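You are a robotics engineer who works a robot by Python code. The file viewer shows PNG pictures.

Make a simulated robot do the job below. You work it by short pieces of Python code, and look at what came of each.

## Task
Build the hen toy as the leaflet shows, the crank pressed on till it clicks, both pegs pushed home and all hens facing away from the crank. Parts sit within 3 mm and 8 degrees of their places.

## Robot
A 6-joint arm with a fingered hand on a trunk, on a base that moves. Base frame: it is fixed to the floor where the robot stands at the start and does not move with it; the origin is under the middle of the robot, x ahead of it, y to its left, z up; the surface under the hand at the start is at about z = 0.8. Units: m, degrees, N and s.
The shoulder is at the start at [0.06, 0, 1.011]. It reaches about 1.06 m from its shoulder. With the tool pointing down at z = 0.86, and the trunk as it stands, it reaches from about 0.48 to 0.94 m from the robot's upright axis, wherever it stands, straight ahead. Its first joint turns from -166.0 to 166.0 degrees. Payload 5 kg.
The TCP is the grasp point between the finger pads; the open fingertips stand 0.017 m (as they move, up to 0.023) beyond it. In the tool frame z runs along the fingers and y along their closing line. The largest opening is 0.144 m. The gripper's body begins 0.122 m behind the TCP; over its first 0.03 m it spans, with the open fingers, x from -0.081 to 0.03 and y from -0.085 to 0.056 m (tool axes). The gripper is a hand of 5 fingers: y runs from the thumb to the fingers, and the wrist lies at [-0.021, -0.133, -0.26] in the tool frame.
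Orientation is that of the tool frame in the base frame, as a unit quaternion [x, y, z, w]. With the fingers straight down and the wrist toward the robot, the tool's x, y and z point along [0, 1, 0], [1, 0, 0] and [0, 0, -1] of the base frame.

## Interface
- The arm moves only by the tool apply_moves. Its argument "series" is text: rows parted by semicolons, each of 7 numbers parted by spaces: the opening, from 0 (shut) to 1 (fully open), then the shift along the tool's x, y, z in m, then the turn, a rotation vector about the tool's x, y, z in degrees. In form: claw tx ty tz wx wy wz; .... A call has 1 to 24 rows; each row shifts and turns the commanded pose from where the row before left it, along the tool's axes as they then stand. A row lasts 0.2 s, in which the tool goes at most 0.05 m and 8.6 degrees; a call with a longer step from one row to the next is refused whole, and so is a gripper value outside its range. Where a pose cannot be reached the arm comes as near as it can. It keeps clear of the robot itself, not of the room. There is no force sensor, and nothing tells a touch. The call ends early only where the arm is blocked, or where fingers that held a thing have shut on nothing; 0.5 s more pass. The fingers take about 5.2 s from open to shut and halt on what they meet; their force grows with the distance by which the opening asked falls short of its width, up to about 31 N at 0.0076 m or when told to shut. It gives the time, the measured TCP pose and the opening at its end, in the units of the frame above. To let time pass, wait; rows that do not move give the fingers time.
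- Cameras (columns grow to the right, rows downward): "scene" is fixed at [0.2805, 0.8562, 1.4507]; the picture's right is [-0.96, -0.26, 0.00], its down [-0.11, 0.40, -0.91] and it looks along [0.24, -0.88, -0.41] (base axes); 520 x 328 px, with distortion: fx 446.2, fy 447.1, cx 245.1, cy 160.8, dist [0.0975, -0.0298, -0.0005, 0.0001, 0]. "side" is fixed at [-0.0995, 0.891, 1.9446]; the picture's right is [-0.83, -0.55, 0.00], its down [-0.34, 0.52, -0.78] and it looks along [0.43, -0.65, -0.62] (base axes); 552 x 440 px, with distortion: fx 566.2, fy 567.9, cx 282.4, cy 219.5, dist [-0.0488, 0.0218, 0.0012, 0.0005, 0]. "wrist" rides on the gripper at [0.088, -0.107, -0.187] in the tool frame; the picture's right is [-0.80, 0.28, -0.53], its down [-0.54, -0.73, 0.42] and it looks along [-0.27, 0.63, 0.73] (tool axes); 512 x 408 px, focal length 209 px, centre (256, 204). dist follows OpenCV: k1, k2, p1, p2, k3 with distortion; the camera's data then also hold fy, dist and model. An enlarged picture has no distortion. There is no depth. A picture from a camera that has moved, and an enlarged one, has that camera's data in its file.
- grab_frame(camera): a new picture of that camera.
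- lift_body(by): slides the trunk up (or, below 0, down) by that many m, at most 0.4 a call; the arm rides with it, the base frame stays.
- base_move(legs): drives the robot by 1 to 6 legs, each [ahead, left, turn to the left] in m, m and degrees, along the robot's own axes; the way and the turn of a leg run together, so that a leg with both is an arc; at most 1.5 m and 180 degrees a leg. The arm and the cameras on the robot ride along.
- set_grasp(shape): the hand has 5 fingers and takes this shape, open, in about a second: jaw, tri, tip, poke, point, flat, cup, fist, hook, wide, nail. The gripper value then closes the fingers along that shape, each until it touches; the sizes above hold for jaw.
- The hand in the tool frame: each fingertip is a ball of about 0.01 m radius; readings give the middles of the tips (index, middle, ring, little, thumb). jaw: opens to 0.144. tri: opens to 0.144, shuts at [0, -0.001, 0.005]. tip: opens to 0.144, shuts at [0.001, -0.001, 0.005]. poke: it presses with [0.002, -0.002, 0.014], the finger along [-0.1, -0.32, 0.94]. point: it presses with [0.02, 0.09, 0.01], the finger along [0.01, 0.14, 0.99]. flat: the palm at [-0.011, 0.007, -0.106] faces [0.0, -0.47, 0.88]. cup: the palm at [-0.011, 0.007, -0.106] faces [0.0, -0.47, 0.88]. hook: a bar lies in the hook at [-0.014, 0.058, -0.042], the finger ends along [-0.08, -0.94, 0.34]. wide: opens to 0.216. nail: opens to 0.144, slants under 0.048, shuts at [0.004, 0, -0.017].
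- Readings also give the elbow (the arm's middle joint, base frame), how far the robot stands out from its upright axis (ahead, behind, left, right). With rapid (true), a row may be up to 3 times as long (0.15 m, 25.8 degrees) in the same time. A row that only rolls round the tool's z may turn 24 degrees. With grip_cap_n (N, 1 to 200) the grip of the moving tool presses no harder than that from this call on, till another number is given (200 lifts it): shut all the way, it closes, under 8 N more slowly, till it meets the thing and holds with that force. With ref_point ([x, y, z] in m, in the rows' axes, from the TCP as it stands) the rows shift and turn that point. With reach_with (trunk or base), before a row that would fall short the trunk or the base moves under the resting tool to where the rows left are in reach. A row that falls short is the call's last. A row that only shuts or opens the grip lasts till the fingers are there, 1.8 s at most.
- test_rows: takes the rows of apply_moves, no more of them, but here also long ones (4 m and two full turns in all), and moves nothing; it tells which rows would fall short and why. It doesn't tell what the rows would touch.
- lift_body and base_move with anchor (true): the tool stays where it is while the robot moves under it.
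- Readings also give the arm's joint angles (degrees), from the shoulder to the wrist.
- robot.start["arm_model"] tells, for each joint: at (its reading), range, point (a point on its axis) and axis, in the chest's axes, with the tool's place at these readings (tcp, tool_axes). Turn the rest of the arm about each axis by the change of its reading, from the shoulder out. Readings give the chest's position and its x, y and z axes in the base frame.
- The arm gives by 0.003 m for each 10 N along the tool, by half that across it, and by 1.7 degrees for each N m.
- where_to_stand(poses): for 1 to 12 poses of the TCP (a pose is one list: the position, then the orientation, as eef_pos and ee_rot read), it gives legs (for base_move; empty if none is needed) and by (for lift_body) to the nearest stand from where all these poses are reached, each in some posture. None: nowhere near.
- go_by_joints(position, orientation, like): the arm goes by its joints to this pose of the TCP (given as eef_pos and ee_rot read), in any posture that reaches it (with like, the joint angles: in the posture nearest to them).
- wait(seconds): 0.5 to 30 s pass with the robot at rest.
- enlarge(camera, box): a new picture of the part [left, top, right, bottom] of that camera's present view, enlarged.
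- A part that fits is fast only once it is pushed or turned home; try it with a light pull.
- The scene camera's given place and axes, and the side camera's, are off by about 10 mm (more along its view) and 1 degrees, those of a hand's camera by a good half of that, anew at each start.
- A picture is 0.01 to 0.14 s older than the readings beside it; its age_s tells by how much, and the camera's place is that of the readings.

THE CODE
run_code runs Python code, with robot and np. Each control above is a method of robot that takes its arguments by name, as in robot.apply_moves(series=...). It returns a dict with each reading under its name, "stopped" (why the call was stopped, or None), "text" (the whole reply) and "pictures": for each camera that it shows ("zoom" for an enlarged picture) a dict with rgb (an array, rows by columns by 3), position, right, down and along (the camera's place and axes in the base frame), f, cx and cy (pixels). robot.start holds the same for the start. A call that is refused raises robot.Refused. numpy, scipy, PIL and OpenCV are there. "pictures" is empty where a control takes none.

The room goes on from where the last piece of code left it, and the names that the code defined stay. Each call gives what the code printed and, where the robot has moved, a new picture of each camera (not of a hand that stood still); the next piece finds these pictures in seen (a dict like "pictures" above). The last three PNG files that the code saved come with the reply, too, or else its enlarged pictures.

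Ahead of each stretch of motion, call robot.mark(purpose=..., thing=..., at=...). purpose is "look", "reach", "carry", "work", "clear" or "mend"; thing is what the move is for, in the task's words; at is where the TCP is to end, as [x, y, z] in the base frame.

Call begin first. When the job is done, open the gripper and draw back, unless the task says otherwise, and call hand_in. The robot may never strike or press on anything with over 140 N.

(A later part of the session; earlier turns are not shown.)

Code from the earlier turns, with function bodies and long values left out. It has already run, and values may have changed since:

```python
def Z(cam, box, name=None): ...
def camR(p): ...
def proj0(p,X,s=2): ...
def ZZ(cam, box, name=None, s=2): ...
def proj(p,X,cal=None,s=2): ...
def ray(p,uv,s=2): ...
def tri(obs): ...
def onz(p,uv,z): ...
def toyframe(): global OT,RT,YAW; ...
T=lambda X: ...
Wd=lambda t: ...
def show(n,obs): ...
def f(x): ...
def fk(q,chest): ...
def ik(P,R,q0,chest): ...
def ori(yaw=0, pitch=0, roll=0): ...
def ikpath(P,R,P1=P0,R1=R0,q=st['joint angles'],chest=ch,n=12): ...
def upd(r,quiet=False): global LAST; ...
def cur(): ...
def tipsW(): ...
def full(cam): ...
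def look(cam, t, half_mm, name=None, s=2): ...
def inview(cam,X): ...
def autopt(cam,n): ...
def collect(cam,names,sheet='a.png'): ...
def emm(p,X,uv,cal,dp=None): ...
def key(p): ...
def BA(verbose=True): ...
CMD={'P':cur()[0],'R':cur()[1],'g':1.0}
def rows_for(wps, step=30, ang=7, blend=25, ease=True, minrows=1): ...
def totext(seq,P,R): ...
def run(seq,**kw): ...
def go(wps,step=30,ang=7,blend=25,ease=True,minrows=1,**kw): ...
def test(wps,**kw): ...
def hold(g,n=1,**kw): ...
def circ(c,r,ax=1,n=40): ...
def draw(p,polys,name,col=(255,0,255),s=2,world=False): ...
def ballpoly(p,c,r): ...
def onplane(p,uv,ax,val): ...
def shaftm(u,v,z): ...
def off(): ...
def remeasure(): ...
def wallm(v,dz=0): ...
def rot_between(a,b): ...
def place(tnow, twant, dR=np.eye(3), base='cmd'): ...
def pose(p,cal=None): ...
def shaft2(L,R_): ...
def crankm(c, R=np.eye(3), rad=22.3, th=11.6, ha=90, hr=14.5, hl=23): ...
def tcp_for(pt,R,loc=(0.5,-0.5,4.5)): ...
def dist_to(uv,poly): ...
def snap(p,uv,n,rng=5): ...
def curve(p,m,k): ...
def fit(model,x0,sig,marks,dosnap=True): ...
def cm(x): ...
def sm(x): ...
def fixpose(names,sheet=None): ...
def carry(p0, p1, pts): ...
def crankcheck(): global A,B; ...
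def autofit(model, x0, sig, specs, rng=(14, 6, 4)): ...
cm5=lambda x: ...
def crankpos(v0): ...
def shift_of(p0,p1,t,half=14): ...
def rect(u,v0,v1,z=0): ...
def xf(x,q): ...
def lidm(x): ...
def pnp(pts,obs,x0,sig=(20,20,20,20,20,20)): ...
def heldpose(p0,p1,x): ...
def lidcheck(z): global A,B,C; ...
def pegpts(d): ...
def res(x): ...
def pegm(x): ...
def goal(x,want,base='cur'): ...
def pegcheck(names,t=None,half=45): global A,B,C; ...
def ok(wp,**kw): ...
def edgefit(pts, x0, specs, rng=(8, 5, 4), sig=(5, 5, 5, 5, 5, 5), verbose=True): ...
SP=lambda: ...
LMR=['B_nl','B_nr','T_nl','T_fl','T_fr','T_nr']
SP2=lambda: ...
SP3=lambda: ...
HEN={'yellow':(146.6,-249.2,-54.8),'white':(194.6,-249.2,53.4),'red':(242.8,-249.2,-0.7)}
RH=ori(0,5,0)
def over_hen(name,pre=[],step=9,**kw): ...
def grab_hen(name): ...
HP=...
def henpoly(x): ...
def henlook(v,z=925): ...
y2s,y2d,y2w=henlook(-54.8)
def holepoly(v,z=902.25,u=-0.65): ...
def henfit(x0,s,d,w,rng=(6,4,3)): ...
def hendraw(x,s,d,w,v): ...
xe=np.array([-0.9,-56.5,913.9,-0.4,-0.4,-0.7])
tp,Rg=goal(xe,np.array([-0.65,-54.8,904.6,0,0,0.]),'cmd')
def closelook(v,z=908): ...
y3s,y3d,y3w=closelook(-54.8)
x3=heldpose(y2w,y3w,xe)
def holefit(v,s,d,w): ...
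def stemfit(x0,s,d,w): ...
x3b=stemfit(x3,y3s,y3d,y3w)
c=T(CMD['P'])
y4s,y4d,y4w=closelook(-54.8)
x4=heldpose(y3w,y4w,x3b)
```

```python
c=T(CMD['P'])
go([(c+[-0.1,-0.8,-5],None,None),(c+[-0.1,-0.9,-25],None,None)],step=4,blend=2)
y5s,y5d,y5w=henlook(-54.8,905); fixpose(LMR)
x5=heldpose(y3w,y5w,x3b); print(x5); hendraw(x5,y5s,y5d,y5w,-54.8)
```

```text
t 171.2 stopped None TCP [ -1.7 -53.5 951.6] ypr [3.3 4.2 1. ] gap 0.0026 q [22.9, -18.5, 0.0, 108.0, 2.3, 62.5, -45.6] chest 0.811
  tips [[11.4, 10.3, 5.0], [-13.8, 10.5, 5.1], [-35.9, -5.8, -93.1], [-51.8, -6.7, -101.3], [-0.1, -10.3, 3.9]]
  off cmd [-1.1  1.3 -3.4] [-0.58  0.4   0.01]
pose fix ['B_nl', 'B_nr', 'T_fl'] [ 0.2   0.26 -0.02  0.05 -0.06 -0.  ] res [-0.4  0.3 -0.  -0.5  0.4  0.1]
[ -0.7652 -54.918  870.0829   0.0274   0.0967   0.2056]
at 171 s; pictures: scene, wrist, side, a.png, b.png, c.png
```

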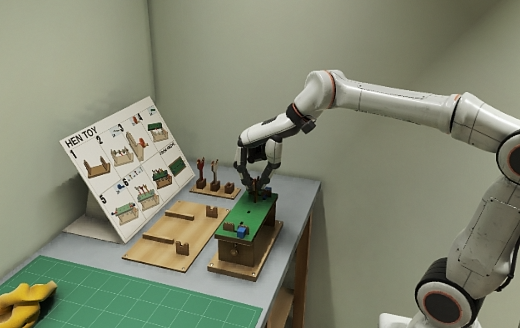

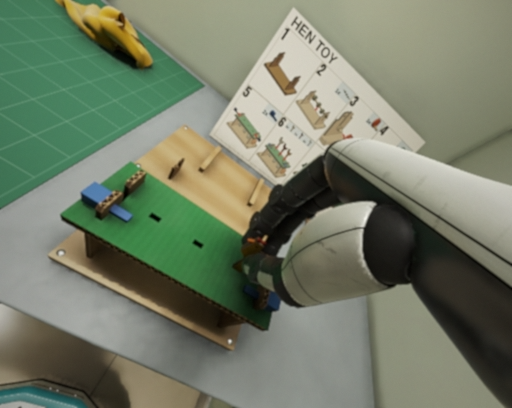

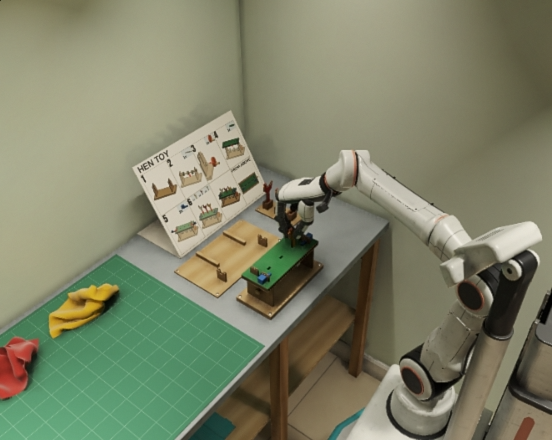

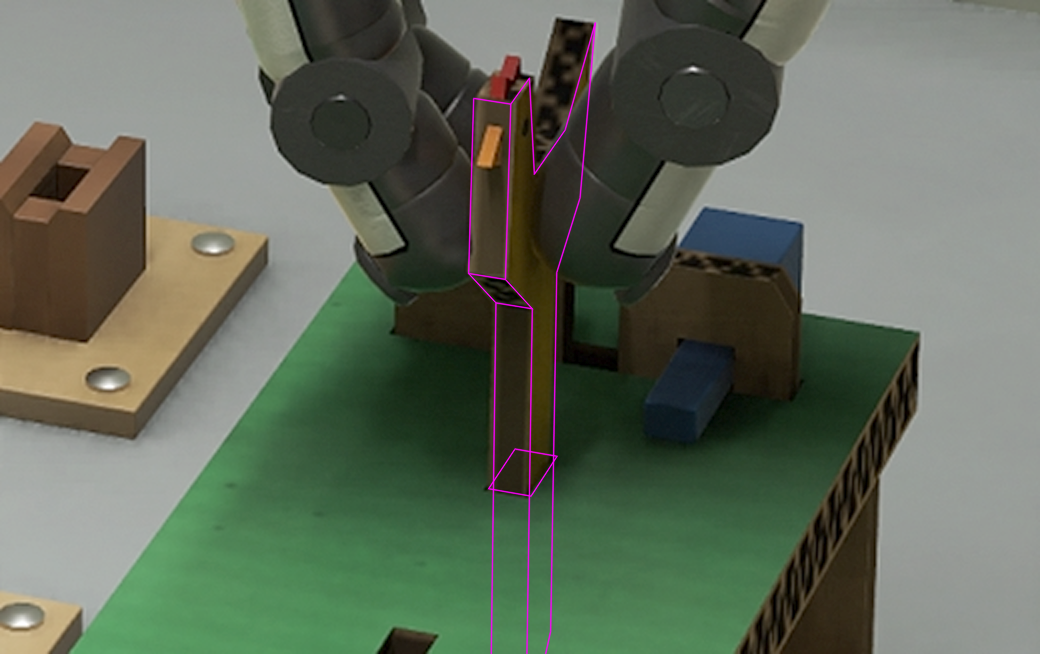

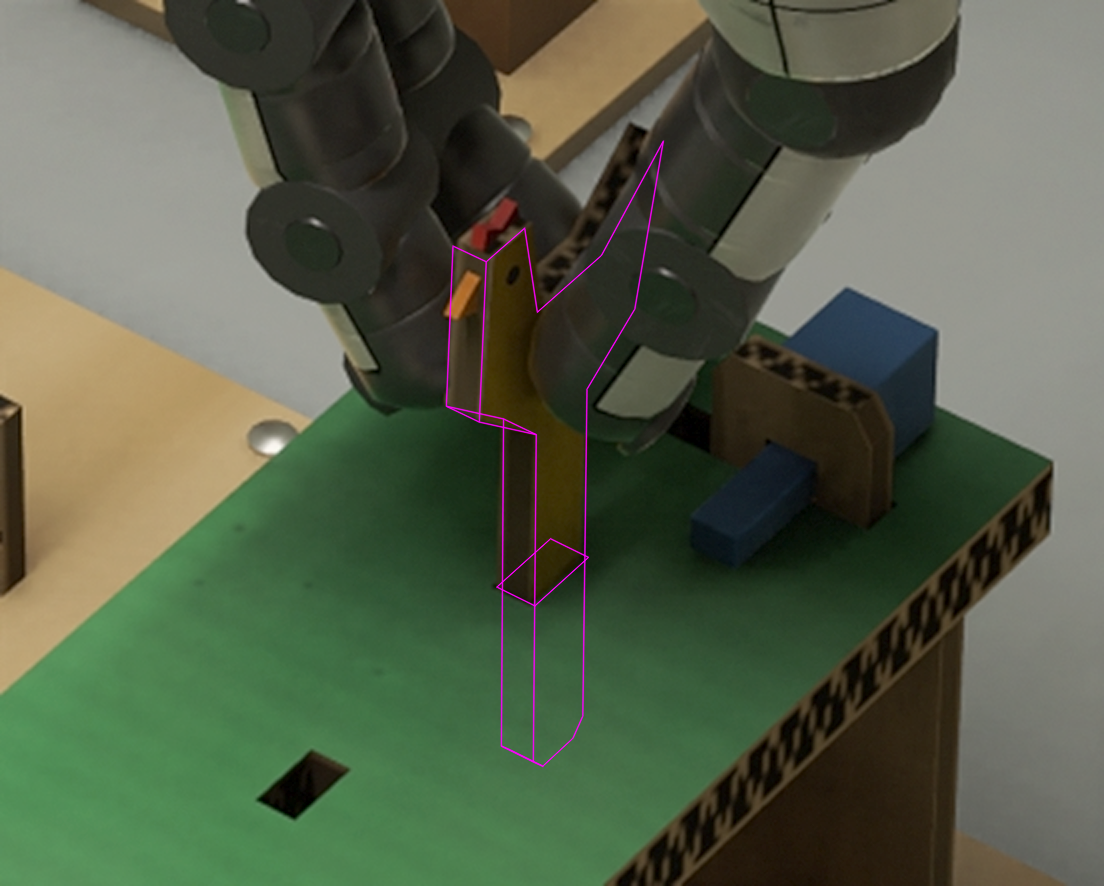

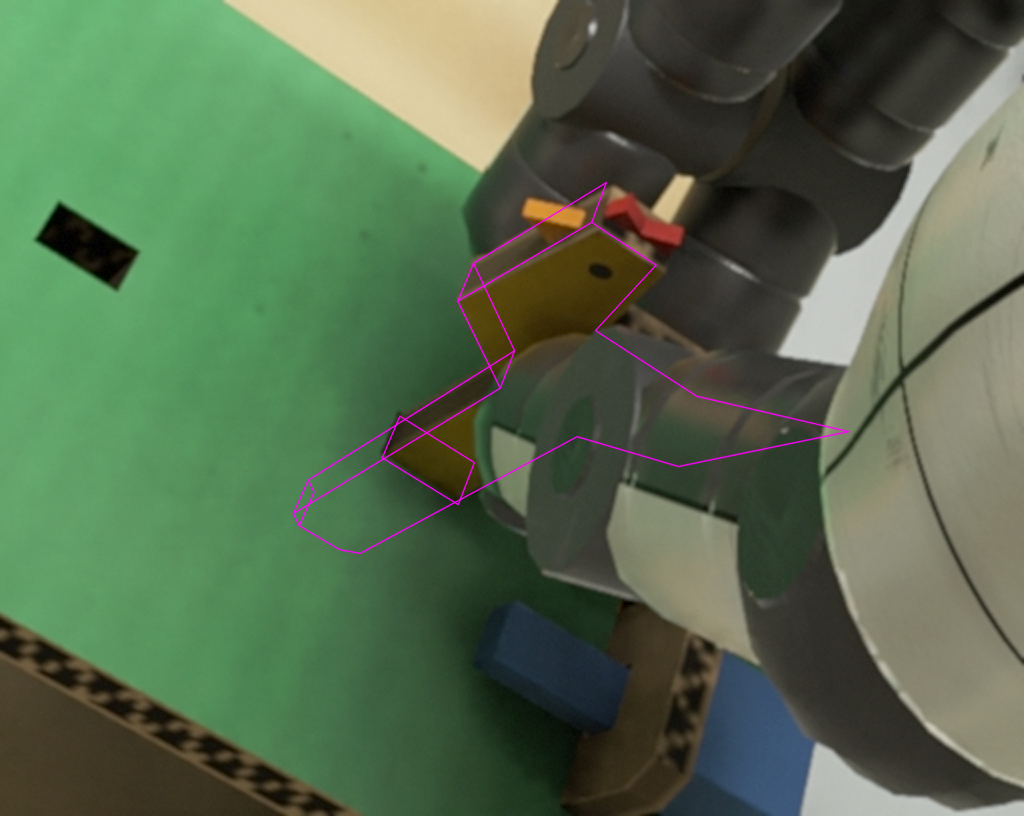

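```python
c=T(CMD['P'])
go([(c+[0,0,-4],None,None)],step=3)
robot.mark(purpose='clear',thing='yellow hen',at=Wd(c+[0,0,55]).tolist())
hold(0.13,1)
y6s,y6d,y6w=henlook(-54.8,905); fixpose(LMR)
x6=heldpose(y3w,y6w,x3b); print(x6); hendraw(x6,y6s,y6d,y6w,-54.8)
```

```text
t 171.9 stopped None TCP [ -1.  -51.8 949.2] ypr [3.3 4.2 1. ] gap 0.0026 q [22.8, -18.4, 0.0, 108.5, 2.5, 61.9, -45.4] chest 0.811
  tips [[11.4, 10.3, 5.0], [-13.8, 10.5, 5.1], [-35.9, -5.8, -93.1], [-51.8, -6.7, -101.3], [-0.1, -10.3, 3.9]]
  off cmd [-0.3  3.1 -1.8] [-0.58  0.4   0.01]
t 173.4 stopped None TCP [ -0.9 -51.9 949.3] ypr [3.3 4.2 1. ] gap 0.0185 q [22.8, -18.5, 0.0, 108.5, 2.5, 61.9, -45.4] chest 0.811
  tips [[12.8, 18.7, 3.7], [-12.2, 19.3, 5.7], [-35.1, -9.2, -82.2], [-52.2, -10.0, -90.1], [-0.4, -21.1, 3.2]]
  off cmd [-0.2  3.  -1.7] [-0.58  0.4   0.01]
pose fix ['B_nl', 'B_nr', 'T_fl'] [ 0.26  0.33  0.5   0.04 -0.11  0.02] res [-0.5  0.   0.2 -0.3  0.3  0.1]
[ -0.2788 -54.3203 866.3187  -0.1004   0.0739   0.2019]
at 173 s; pictures: scene, wrist, side, a.png, b.png, c.png
```

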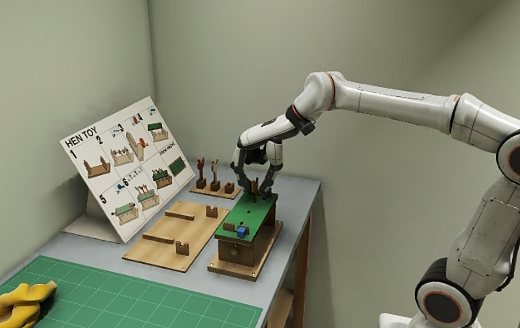

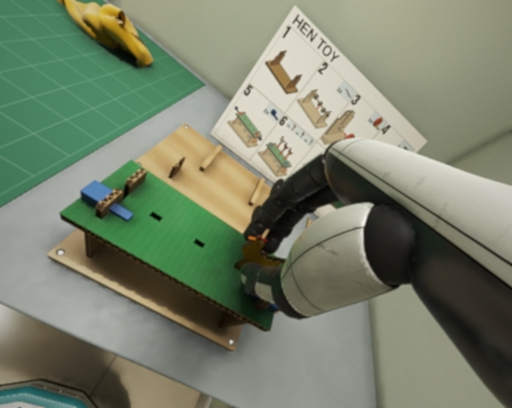

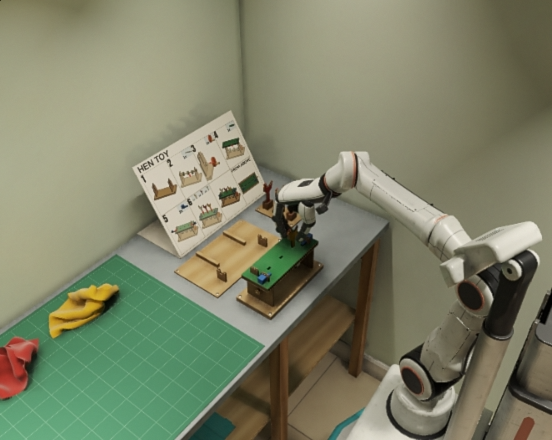

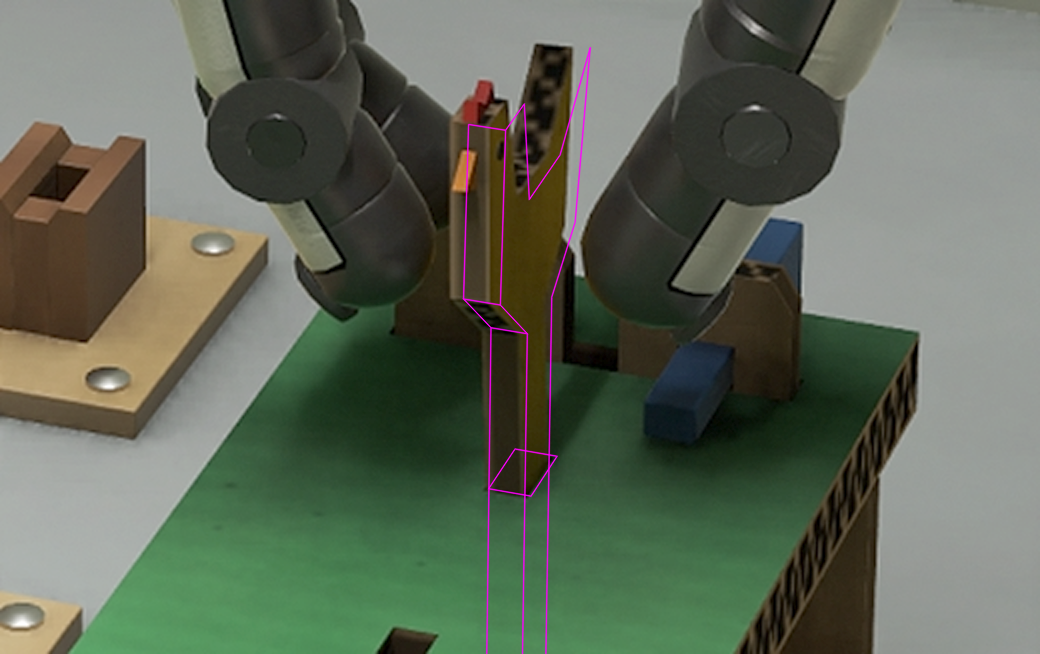

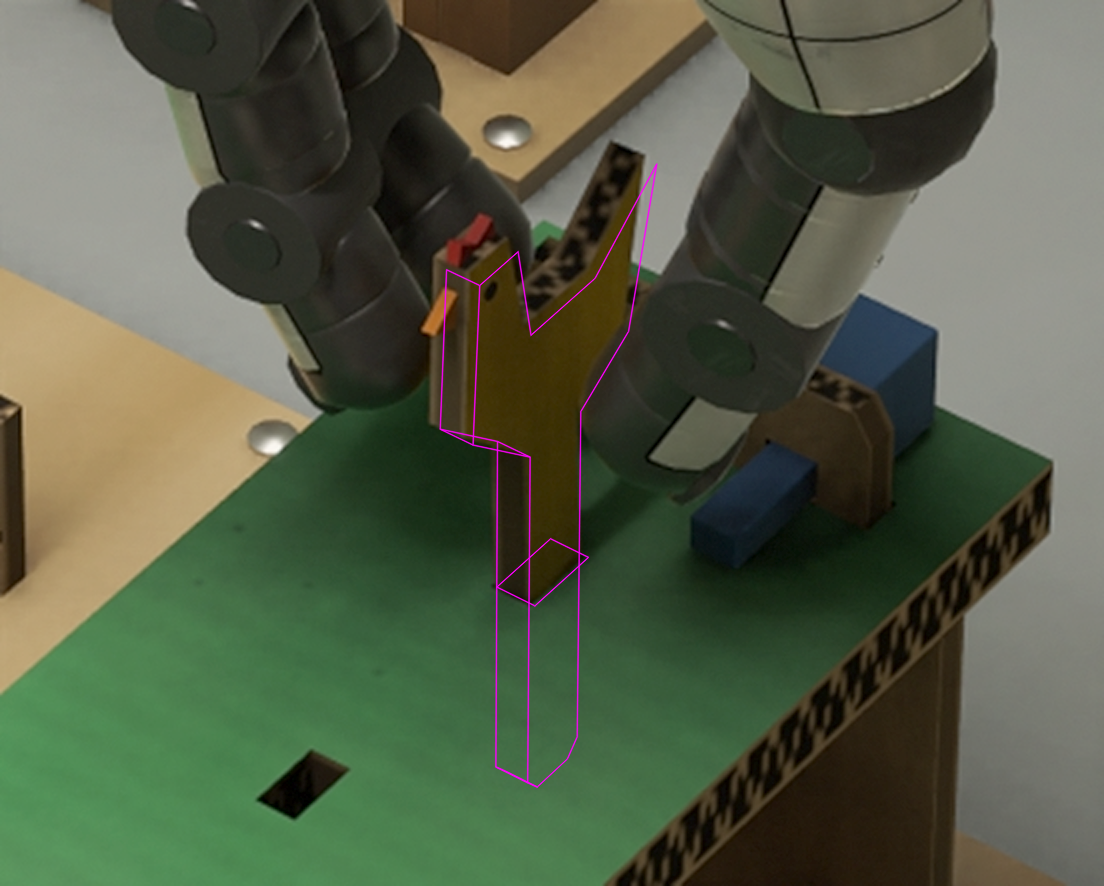

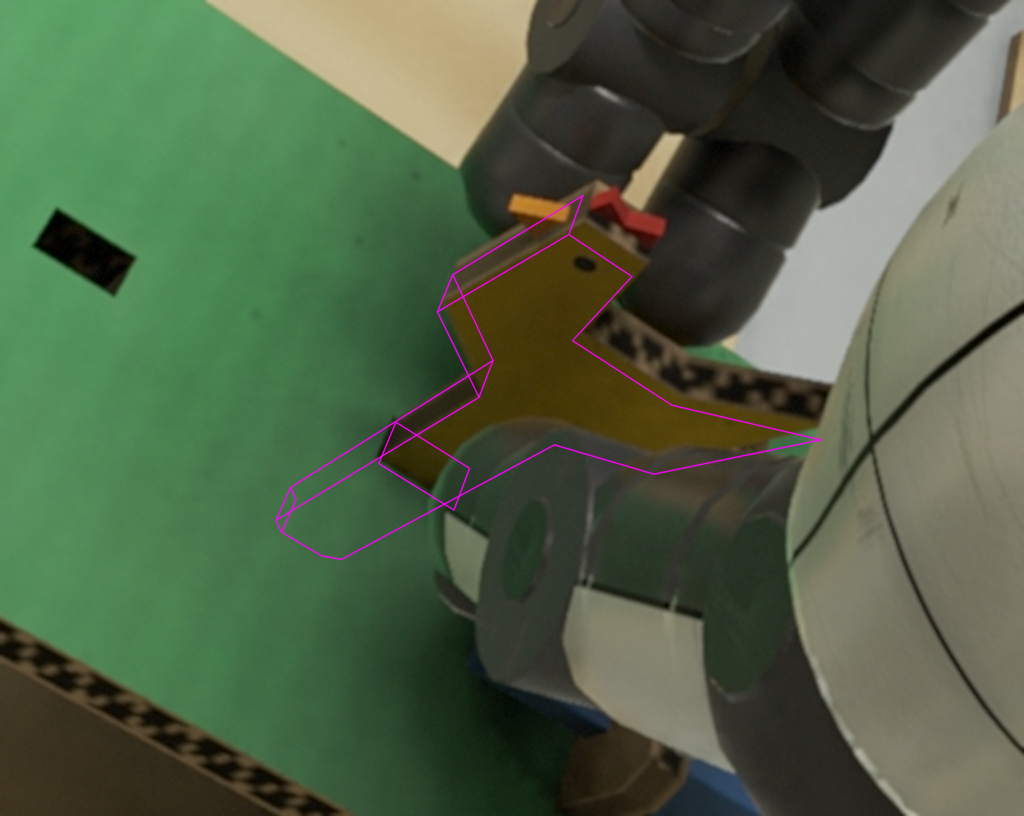

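```python
c=T(CMD['P'])
wp=[(c+[2,0,12],None,None),(c+[2,0,50],None,None)]
if ok(wp,step=12,blend=5): go(wp,step=12,blend=5)
g=over_hen('white',pre=[(c+[25,-22,66],None,0.13),(np.array([130,-190,1000.]),RH,0.13)],step=19)
w0s=look('scene',(194,-249,905),80,'a.png'); w0d=look('side',(194,-249,905),60,'b.png'); w0w=look('wrist',(194,-249,890),75,'c.png')
print(T(tipsW()[[0,1,4]]))
```

```text
every row is in reach
t 175.1 stopped None TCP [  1.6 -54.6 998.6] ypr [3.3 4.1 0.9] gap 0.0183 q [22.7, -16.8, 0.0, 100.0, -1.6, 69.8, -45.2] chest 0.811
  tips [[12.8, 18.7, 3.7], [-12.2, 19.3, 5.7], [-35.1, -9.9, -78.7], [-51.2, -11.6, -88.3], [-0.4, -21.1, 3.2]]
  off cmd [ 0.3  0.2 -2.4] [-0.5   0.32  0.08]
every row is in reach
t 179.6 stopped None TCP [ 193.5 -247.9  932.2] ypr [0.2 5.3 0.4] gap 0.0183 q [33.7, 22.9, 0.0, 64.5, 5.8, 66.8, -55.2] chest 0.812
  tips [[12.8, 18.7, 3.7], [-12.2, 19.3, 5.7], [-35.1, -9.9, -78.7], [-51.2, -11.6, -88.3], [-0.4, -21.1, 3.2]]
  off cmd [ 0.1  1.  -1.6] [-0.26  0.42 -0.2 ]
[[ 212.4438 -234.9691  930.319 ]
 [ 213.3284 -259.9516  928.2083]
 [ 172.8206 -248.3116  927.0766]]
at 180 s; pictures: scene, wrist, side, a.png, b.png, c.png
```

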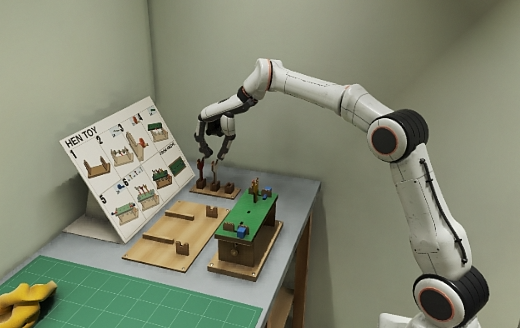

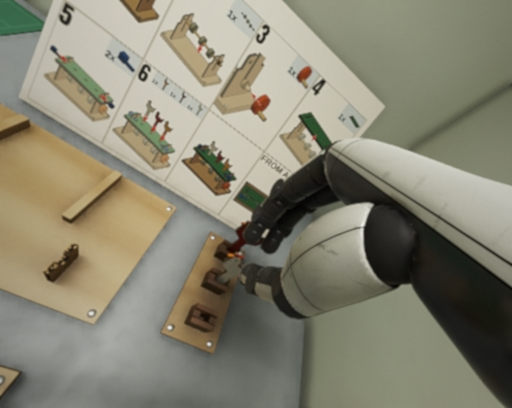

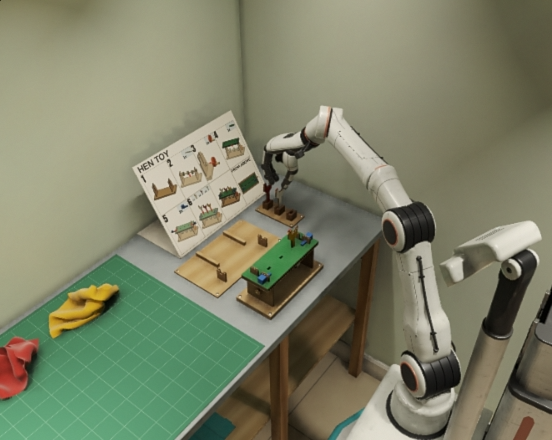

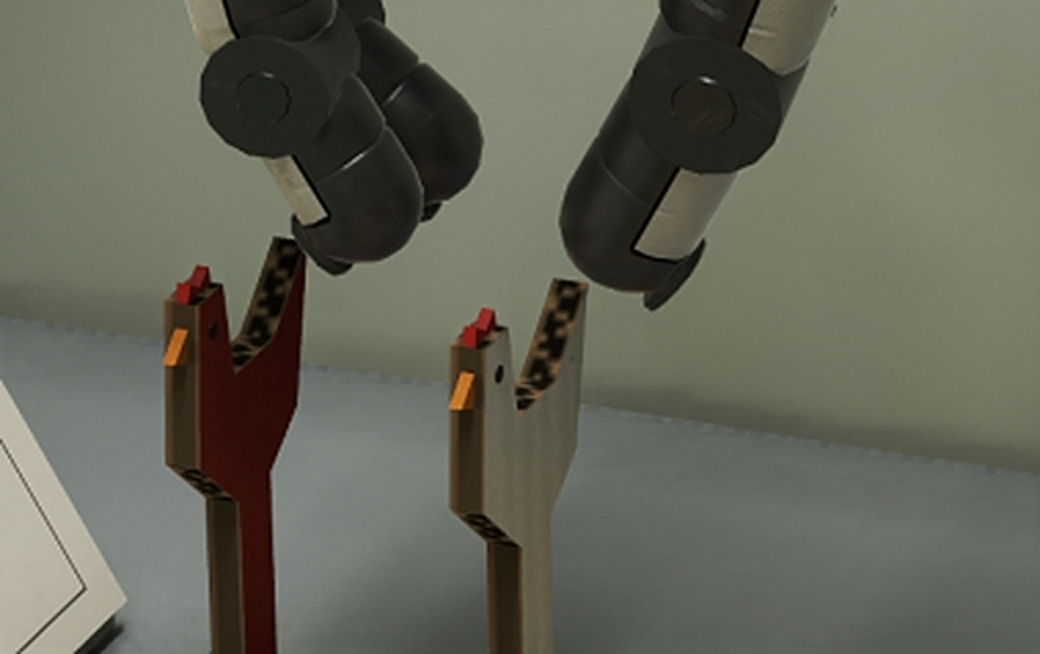

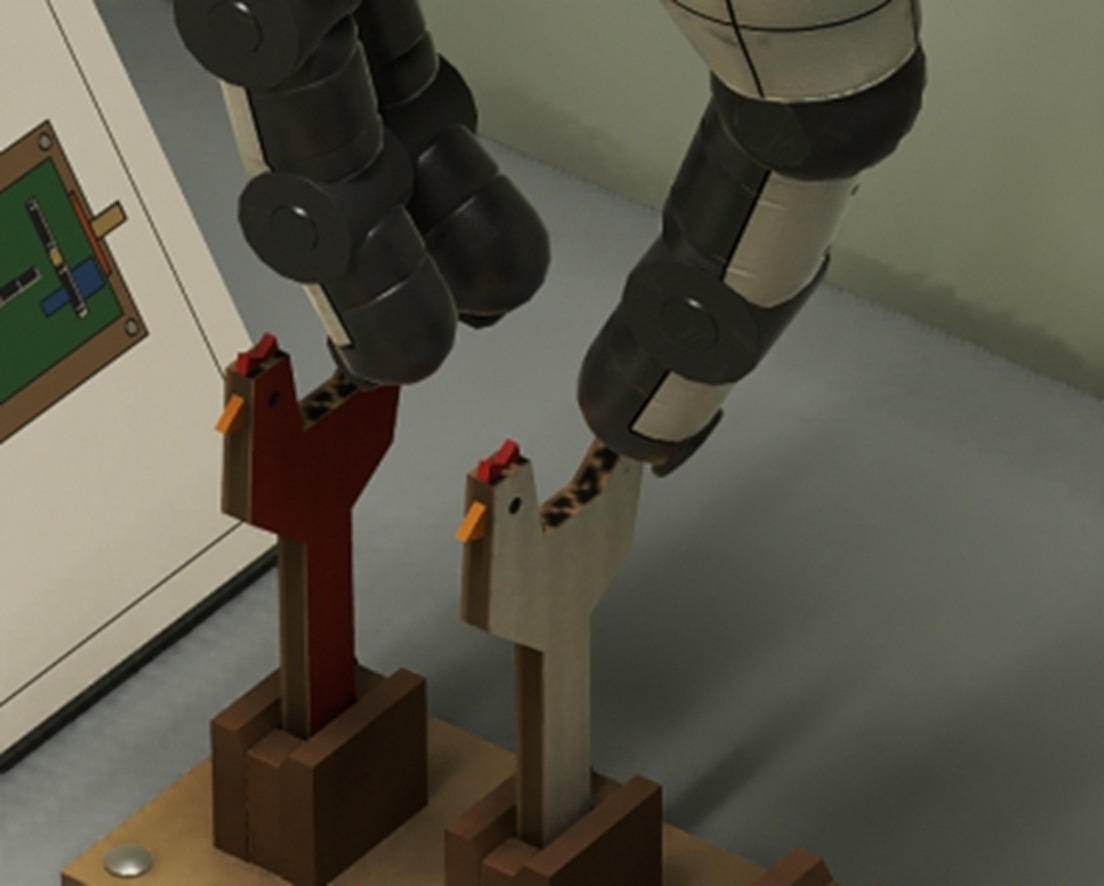

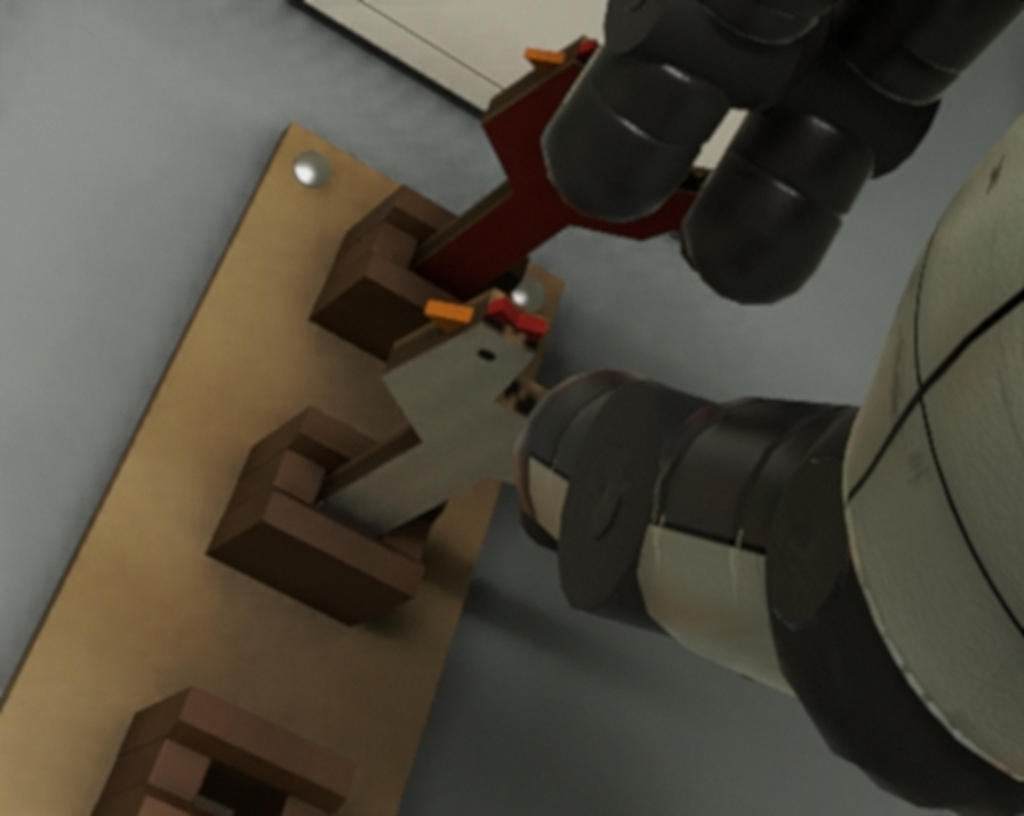

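```python
def grab_hen(name,du=0.7):
    u,v,_=HEN[name]; P,R=cur(); now=T(P+R@np.array([0,-0.3,4.2])/1000)
    d=np.array([u+du,v+0.6,884])-now; c=T(CMD['P']); print('d',d)
    go([(c+[d[0],d[1],-12],None,0.1),(c+d,None,0.1)],step=7,blend=5); print(T(tipsW()[[0,1,4]]))
    hold(0,1,grip_cap_n=12); print(T(tipsW()[[0,1,4]]))
grab_hen('white')
w0s=look('scene',(194,-249,870),80,'a.png'); w0d=look('side',(194,-249,870),60,'b.png'); w0w=look('wrist',(194,-249,865),75,'c.png')
```

```text
d [  1.6771  -0.7685 -43.9903]
t 181.5 stopped None TCP [ 194.8 -247.2  887.1] ypr [0.3 5.3 0.4] gap 0.0148 q [33.7, 22.5, 0.0, 71.2, 9.9, 60.0, -56.3] chest 0.812
  tips [[12.0, 16.4, 5.2], [-11.7, 17.9, 6.6], [-35.1, -9.9, -78.7], [-51.6, -11.7, -87.7], [-0.2, -19.2, 4.4]]
  off cmd [-0.4  2.5 -2.7] [-0.26  0.42 -0.28]
[[ 211.5359 -235.061   883.5071]
 [ 213.2907 -258.7423  882.087 ]
 [ 176.0812 -247.4428  880.9583]]
t 182.8 stopped None TCP [ 194.8 -247.3  887.3] ypr [0.2 5.3 0.4] gap 0.0021 q [33.7, 22.5, 0.0, 71.2, 9.8, 60.0, -56.3] chest 0.812
  tips [[12.9, 9.8, 6.0], [-12.4, 10.9, 5.0], [-35.3, -9.9, -84.5], [-50.9, -10.6, -94.0], [-0.9, -11.4, 3.7]]
  off cmd [-0.4  2.4 -2.5] [-0.26  0.42 -0.2 ]
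[[ 205.0574 -234.3022  882.3136]
 [ 206.1663 -259.6048  883.2339]
 [ 183.7934 -248.1928  882.5644]]
at 183 s; pictures: scene, wrist, side, a.png, b.png, c.png
```

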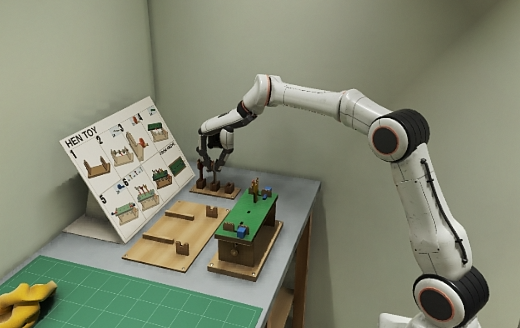

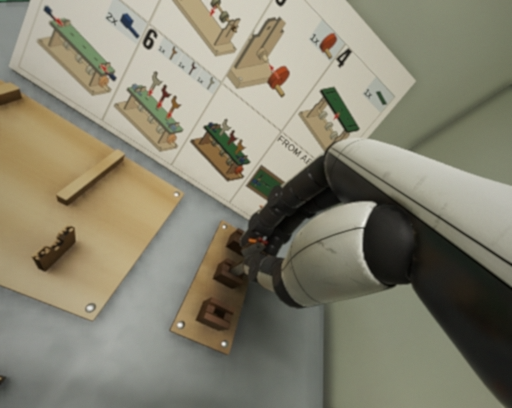

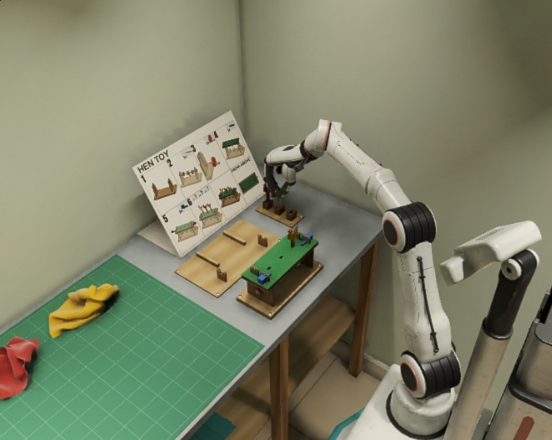

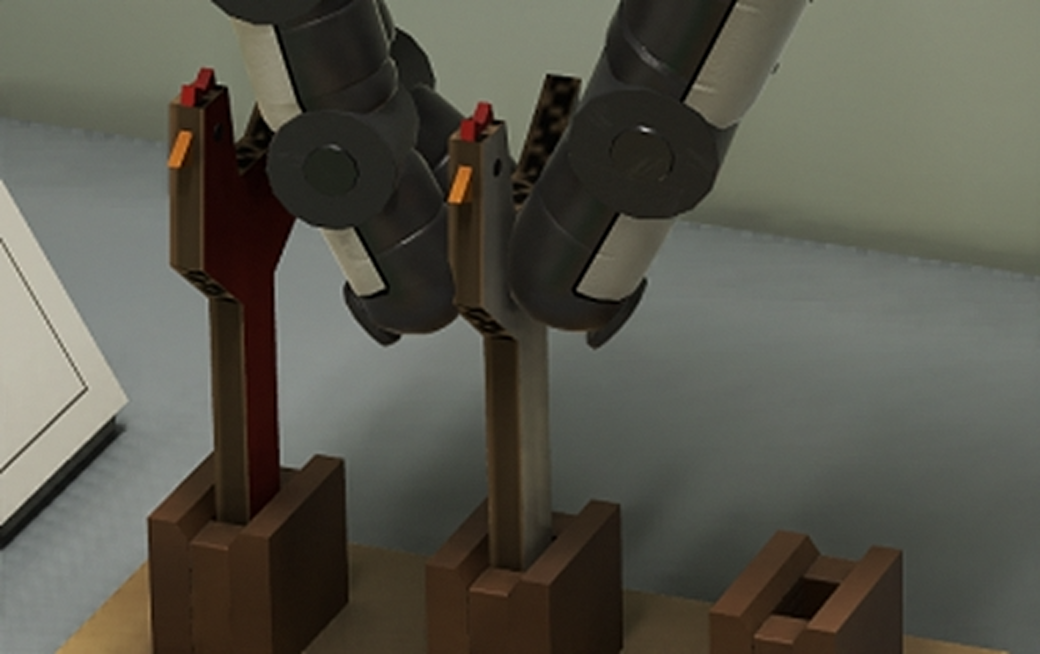

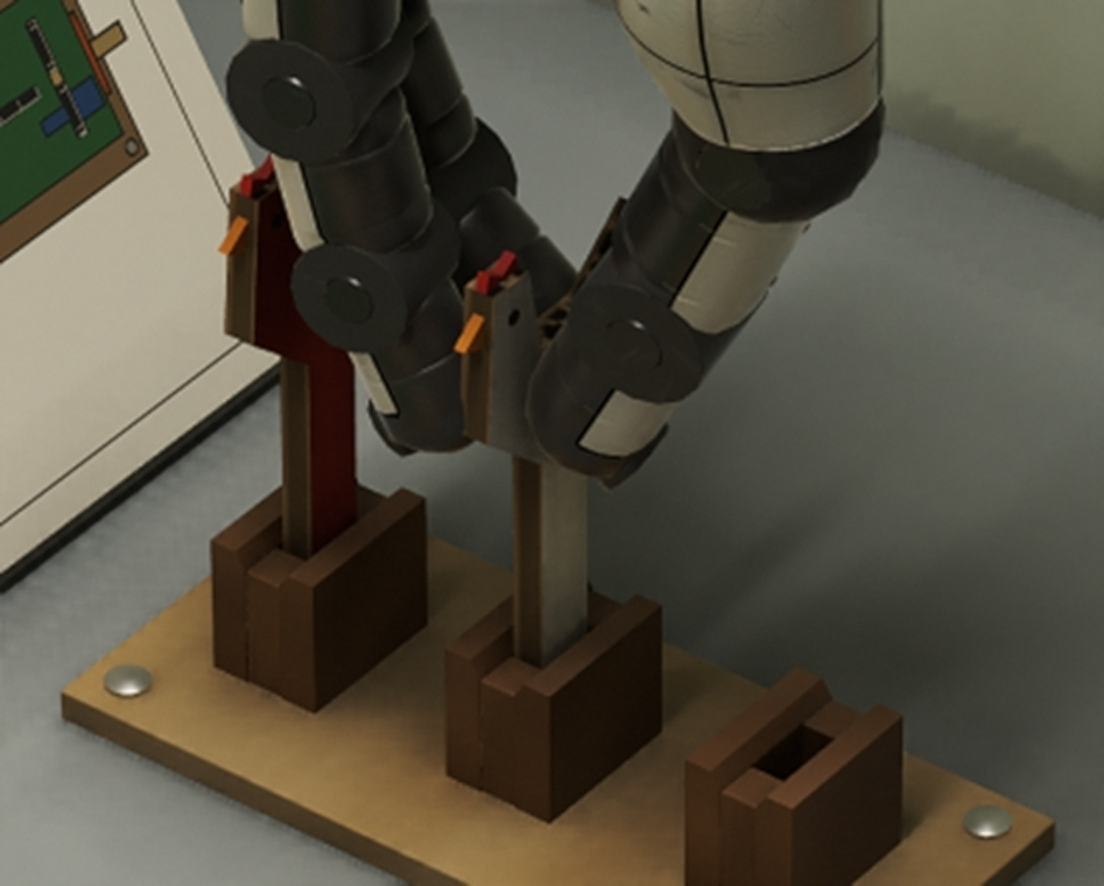

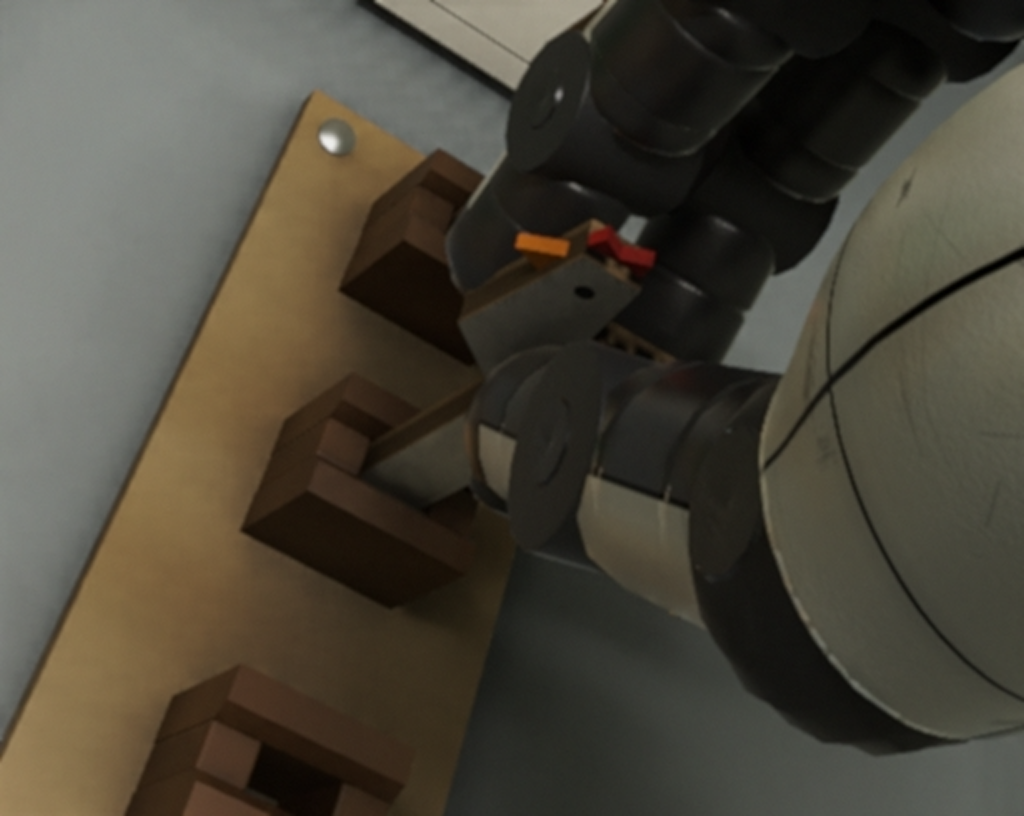

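```python
fixpose(['H_nl','H_nr','H_fl','T_nr','T_fr'])
xw0=edgefit(HP,[194.6,-249.4,806.5,0,0,0],[(w0s,[('a','A',.45,.9),('b','B',.45,.9),('c','C',.45,.8),'KA','LB',('K','M',.1,.5),'MN']),(w0d,[('a','A',.45,.9),('b','B',.45,.9),('c','C',.45,.65),('K','M',.1,.5),'MO','OP']),(w0w,[('a','A',.45,.8),('b','B',.45,.7),('K','M',.1,.6),'MO',('K','A',.1,.65),('O','P',.1,.6)])],rng=(6,4,3),sig=(2,2,.5,1,1,1.5))
tp,Rg=goal(xw0,np.array([-0.65,53.4,911.5,0,0,0.]),'cmd'); print(tp, off())
c=T(CMD['P'])
wp1=[(c+[0,0,42],None,None)]
wp=[(c+[0,0,52],None,None),(c+[-35,80,122],None,None),(tp+[75,-50,30],Rg,None),(tp+[0,0,24],Rg,None),(tp,Rg,None)]
print(len(rows_for(wp,step=24,blend=18))); ok(wp,step=24,blend=18)
print(np.round([T(s[0]) for s in rows_for(wp,step=24,blend=18)],1))
```

```text
pose fix ['H_nl', 'H_nr', 'H_fl', 'T_nr', 'T_fr'] [ 0.24  0.38  0.    0.03 -0.13 -0.11] res [-1.5  0.1  0.  -0.4  0.3 -0.9 -0.2  0.1  1.   0.8]
edge pose [ 194.99 -248.51  807.14    1.1     0.05   -2.66] sd [0.41 0.62 0.29 0.46 0.37 0.83]
{'sc:aA': -0.3, 'sc:bB': -0.2, 'sc:cC': -0.9, 'sc:KA': -0.4, 'sc:LB': -0.5, 'sc:KM': 0.4, 'sc:MN': -0.5, 'si:aA': -0.4, 'si:bB': 1.5, 'si:cC': -0.1, 'si:KM': -1.6, 'si:MO': -0.4, 'si:OP': -1.4, 'wr:aA': 0.3, 'wr:bB': 0.6, 'wr:KM': -1.2, 'wr:MO': -0.5, 'wr:KA': 1.3, 'wr:OP': -1.2}
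[ -0.5127  53.8378 994.1847] [-0.3551  2.3885 -2.5176]
22
every row is in reach
[[ 195.2 -249.7  902.4]
 [ 195.1 -249.6  925.2]
 [ 192.6 -243.8  945. ]
 [ 186.  -228.8  960.1]
 [ 178.9 -212.5  974.4]
 [ 171.7 -196.1  988.7]
 [ 164.6 -179.7 1002.9]
 [ 156.2 -161.7 1011.7]
 [ 146.2 -141.4 1013.8]
 [ 136.1 -121.  1015.3]
 [ 126.  -100.5 1016.7]
 [ 115.9  -80.  1018.2]
 [ 105.8  -59.6 1019.7]
 [  95.7  -39.1 1021.1]
 [  85.6  -18.7 1022.6]
 [  74.2    0.6 1023.6]
 [  57.4   15.2 1022.8]
 [  38.4   27.9 1021.3]
 [  19.4   40.5 1019.8]
 [   2.5   51.8 1016. ]
 [  -0.5   53.8 1002.2]
 [  -0.5   53.8  994.2]]
at 183 s; pictures: scene, wrist, side, 1237_zoom.png, 1240_zoom.png, 1243_zoom.png
```

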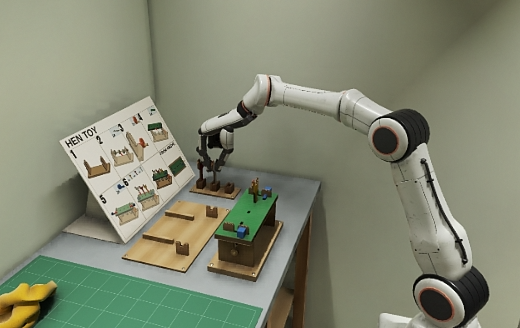

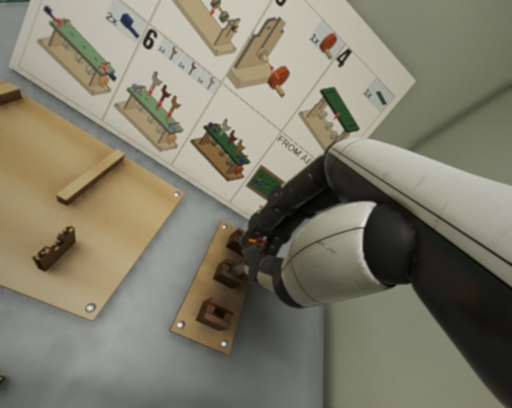

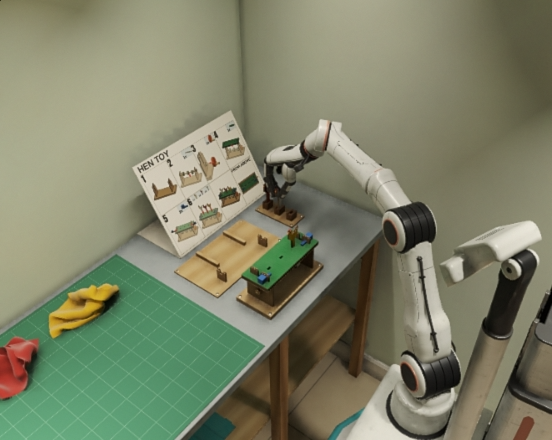

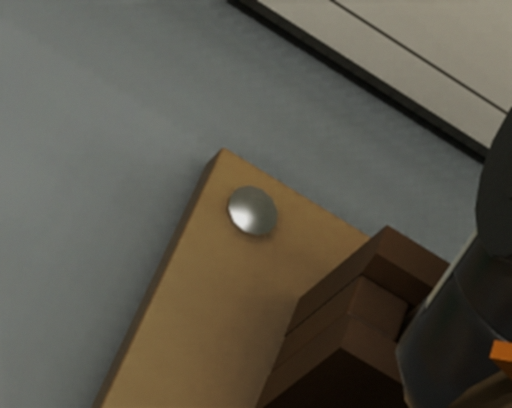

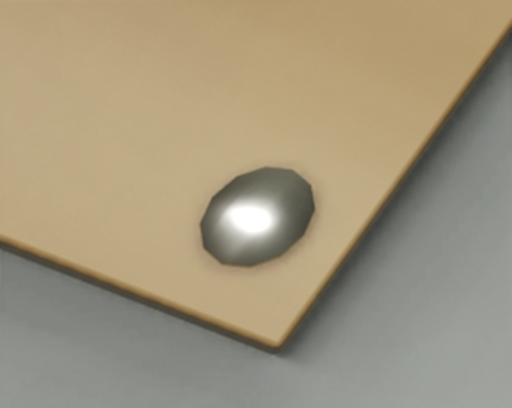

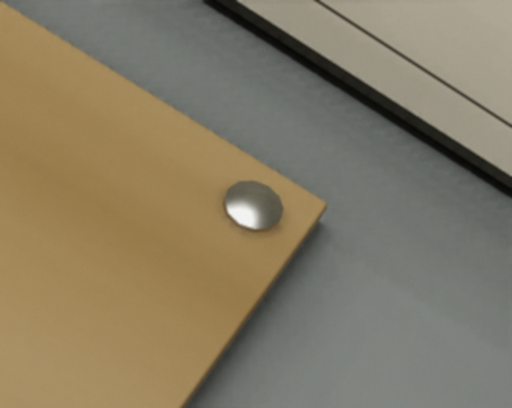

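```python
def carry_hen(name,tp,Rg,mid,step=24):
    robot.mark(purpose='carry',thing=name+' hen',at=Wd(tp+[0,0,-42]).tolist())
    c=T(CMD['P']); P0,R0=CMD['P'].copy(),CMD['R'].copy()
    first=[(Wd(c+[0,0,z]),R0,0) for z in (4,11,20,31,44)]
    wp=[(c+[0,0,58],None,None)]+mid+[(tp+[0,0,24],Rg,None),(tp,Rg,None)]
    CMD['P']=first[-1][0]
    try:
        while True:
            rest=rows_for(wp,step=step,blend=18)
            if len(rest)<=19: break
            step+=1
    finally: CMD['P']=P0
    seq=first+list(rest); t=robot.test_rows(series=totext(seq,P0,R0))['text']; print(step,t.split('\n')[0])
    if t.startswith('every row'): run(seq)
carry_hen('white',tp,Rg,[(c+[-35,80,122],None,None),(tp+[75,-50,30],Rg,None)])
w2s,w2d,w2w=henlook(53.4); fixpose(LMR)
x2=heldpose(w0w,w2w,xw0); print(x2); hendraw(x2,w2s,w2d,w2w,53.4)
```

```text
25 every row is in reach
t 188.8 stopped None TCP [  0.2  55.5 990.7] ypr [ 2.8  5.4 -0.9] gap 0.0021 q [2.2, -21.4, 0.0, 105.2, -16.9, 63.2, -18.7] chest 0.8118
  tips [[12.9, 9.8, 6.0], [-12.4, 10.9, 5.0], [-34.7, -6.5, -93.8], [-52.7, -7.7, -100.2], [-0.2, -11.6, 4.2]]
  off cmd [ 0.7  1.7 -3.5] [-0.35  0.17 -0.02]
pose fix ['B_nl', 'B_nr', 'T_nl', 'T_fl'] [-0.12  0.59  0.96  0.06 -0.05 -0.03] res [-0.  -0.2  0.2  0.3 -0.3 -0.2  0.1 -0.1]
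[ -0.395   52.431  910.3398  -0.0169  -0.027   -0.2111]
at 189 s; pictures: scene, wrist, side, a.png, b.png, c.png
```

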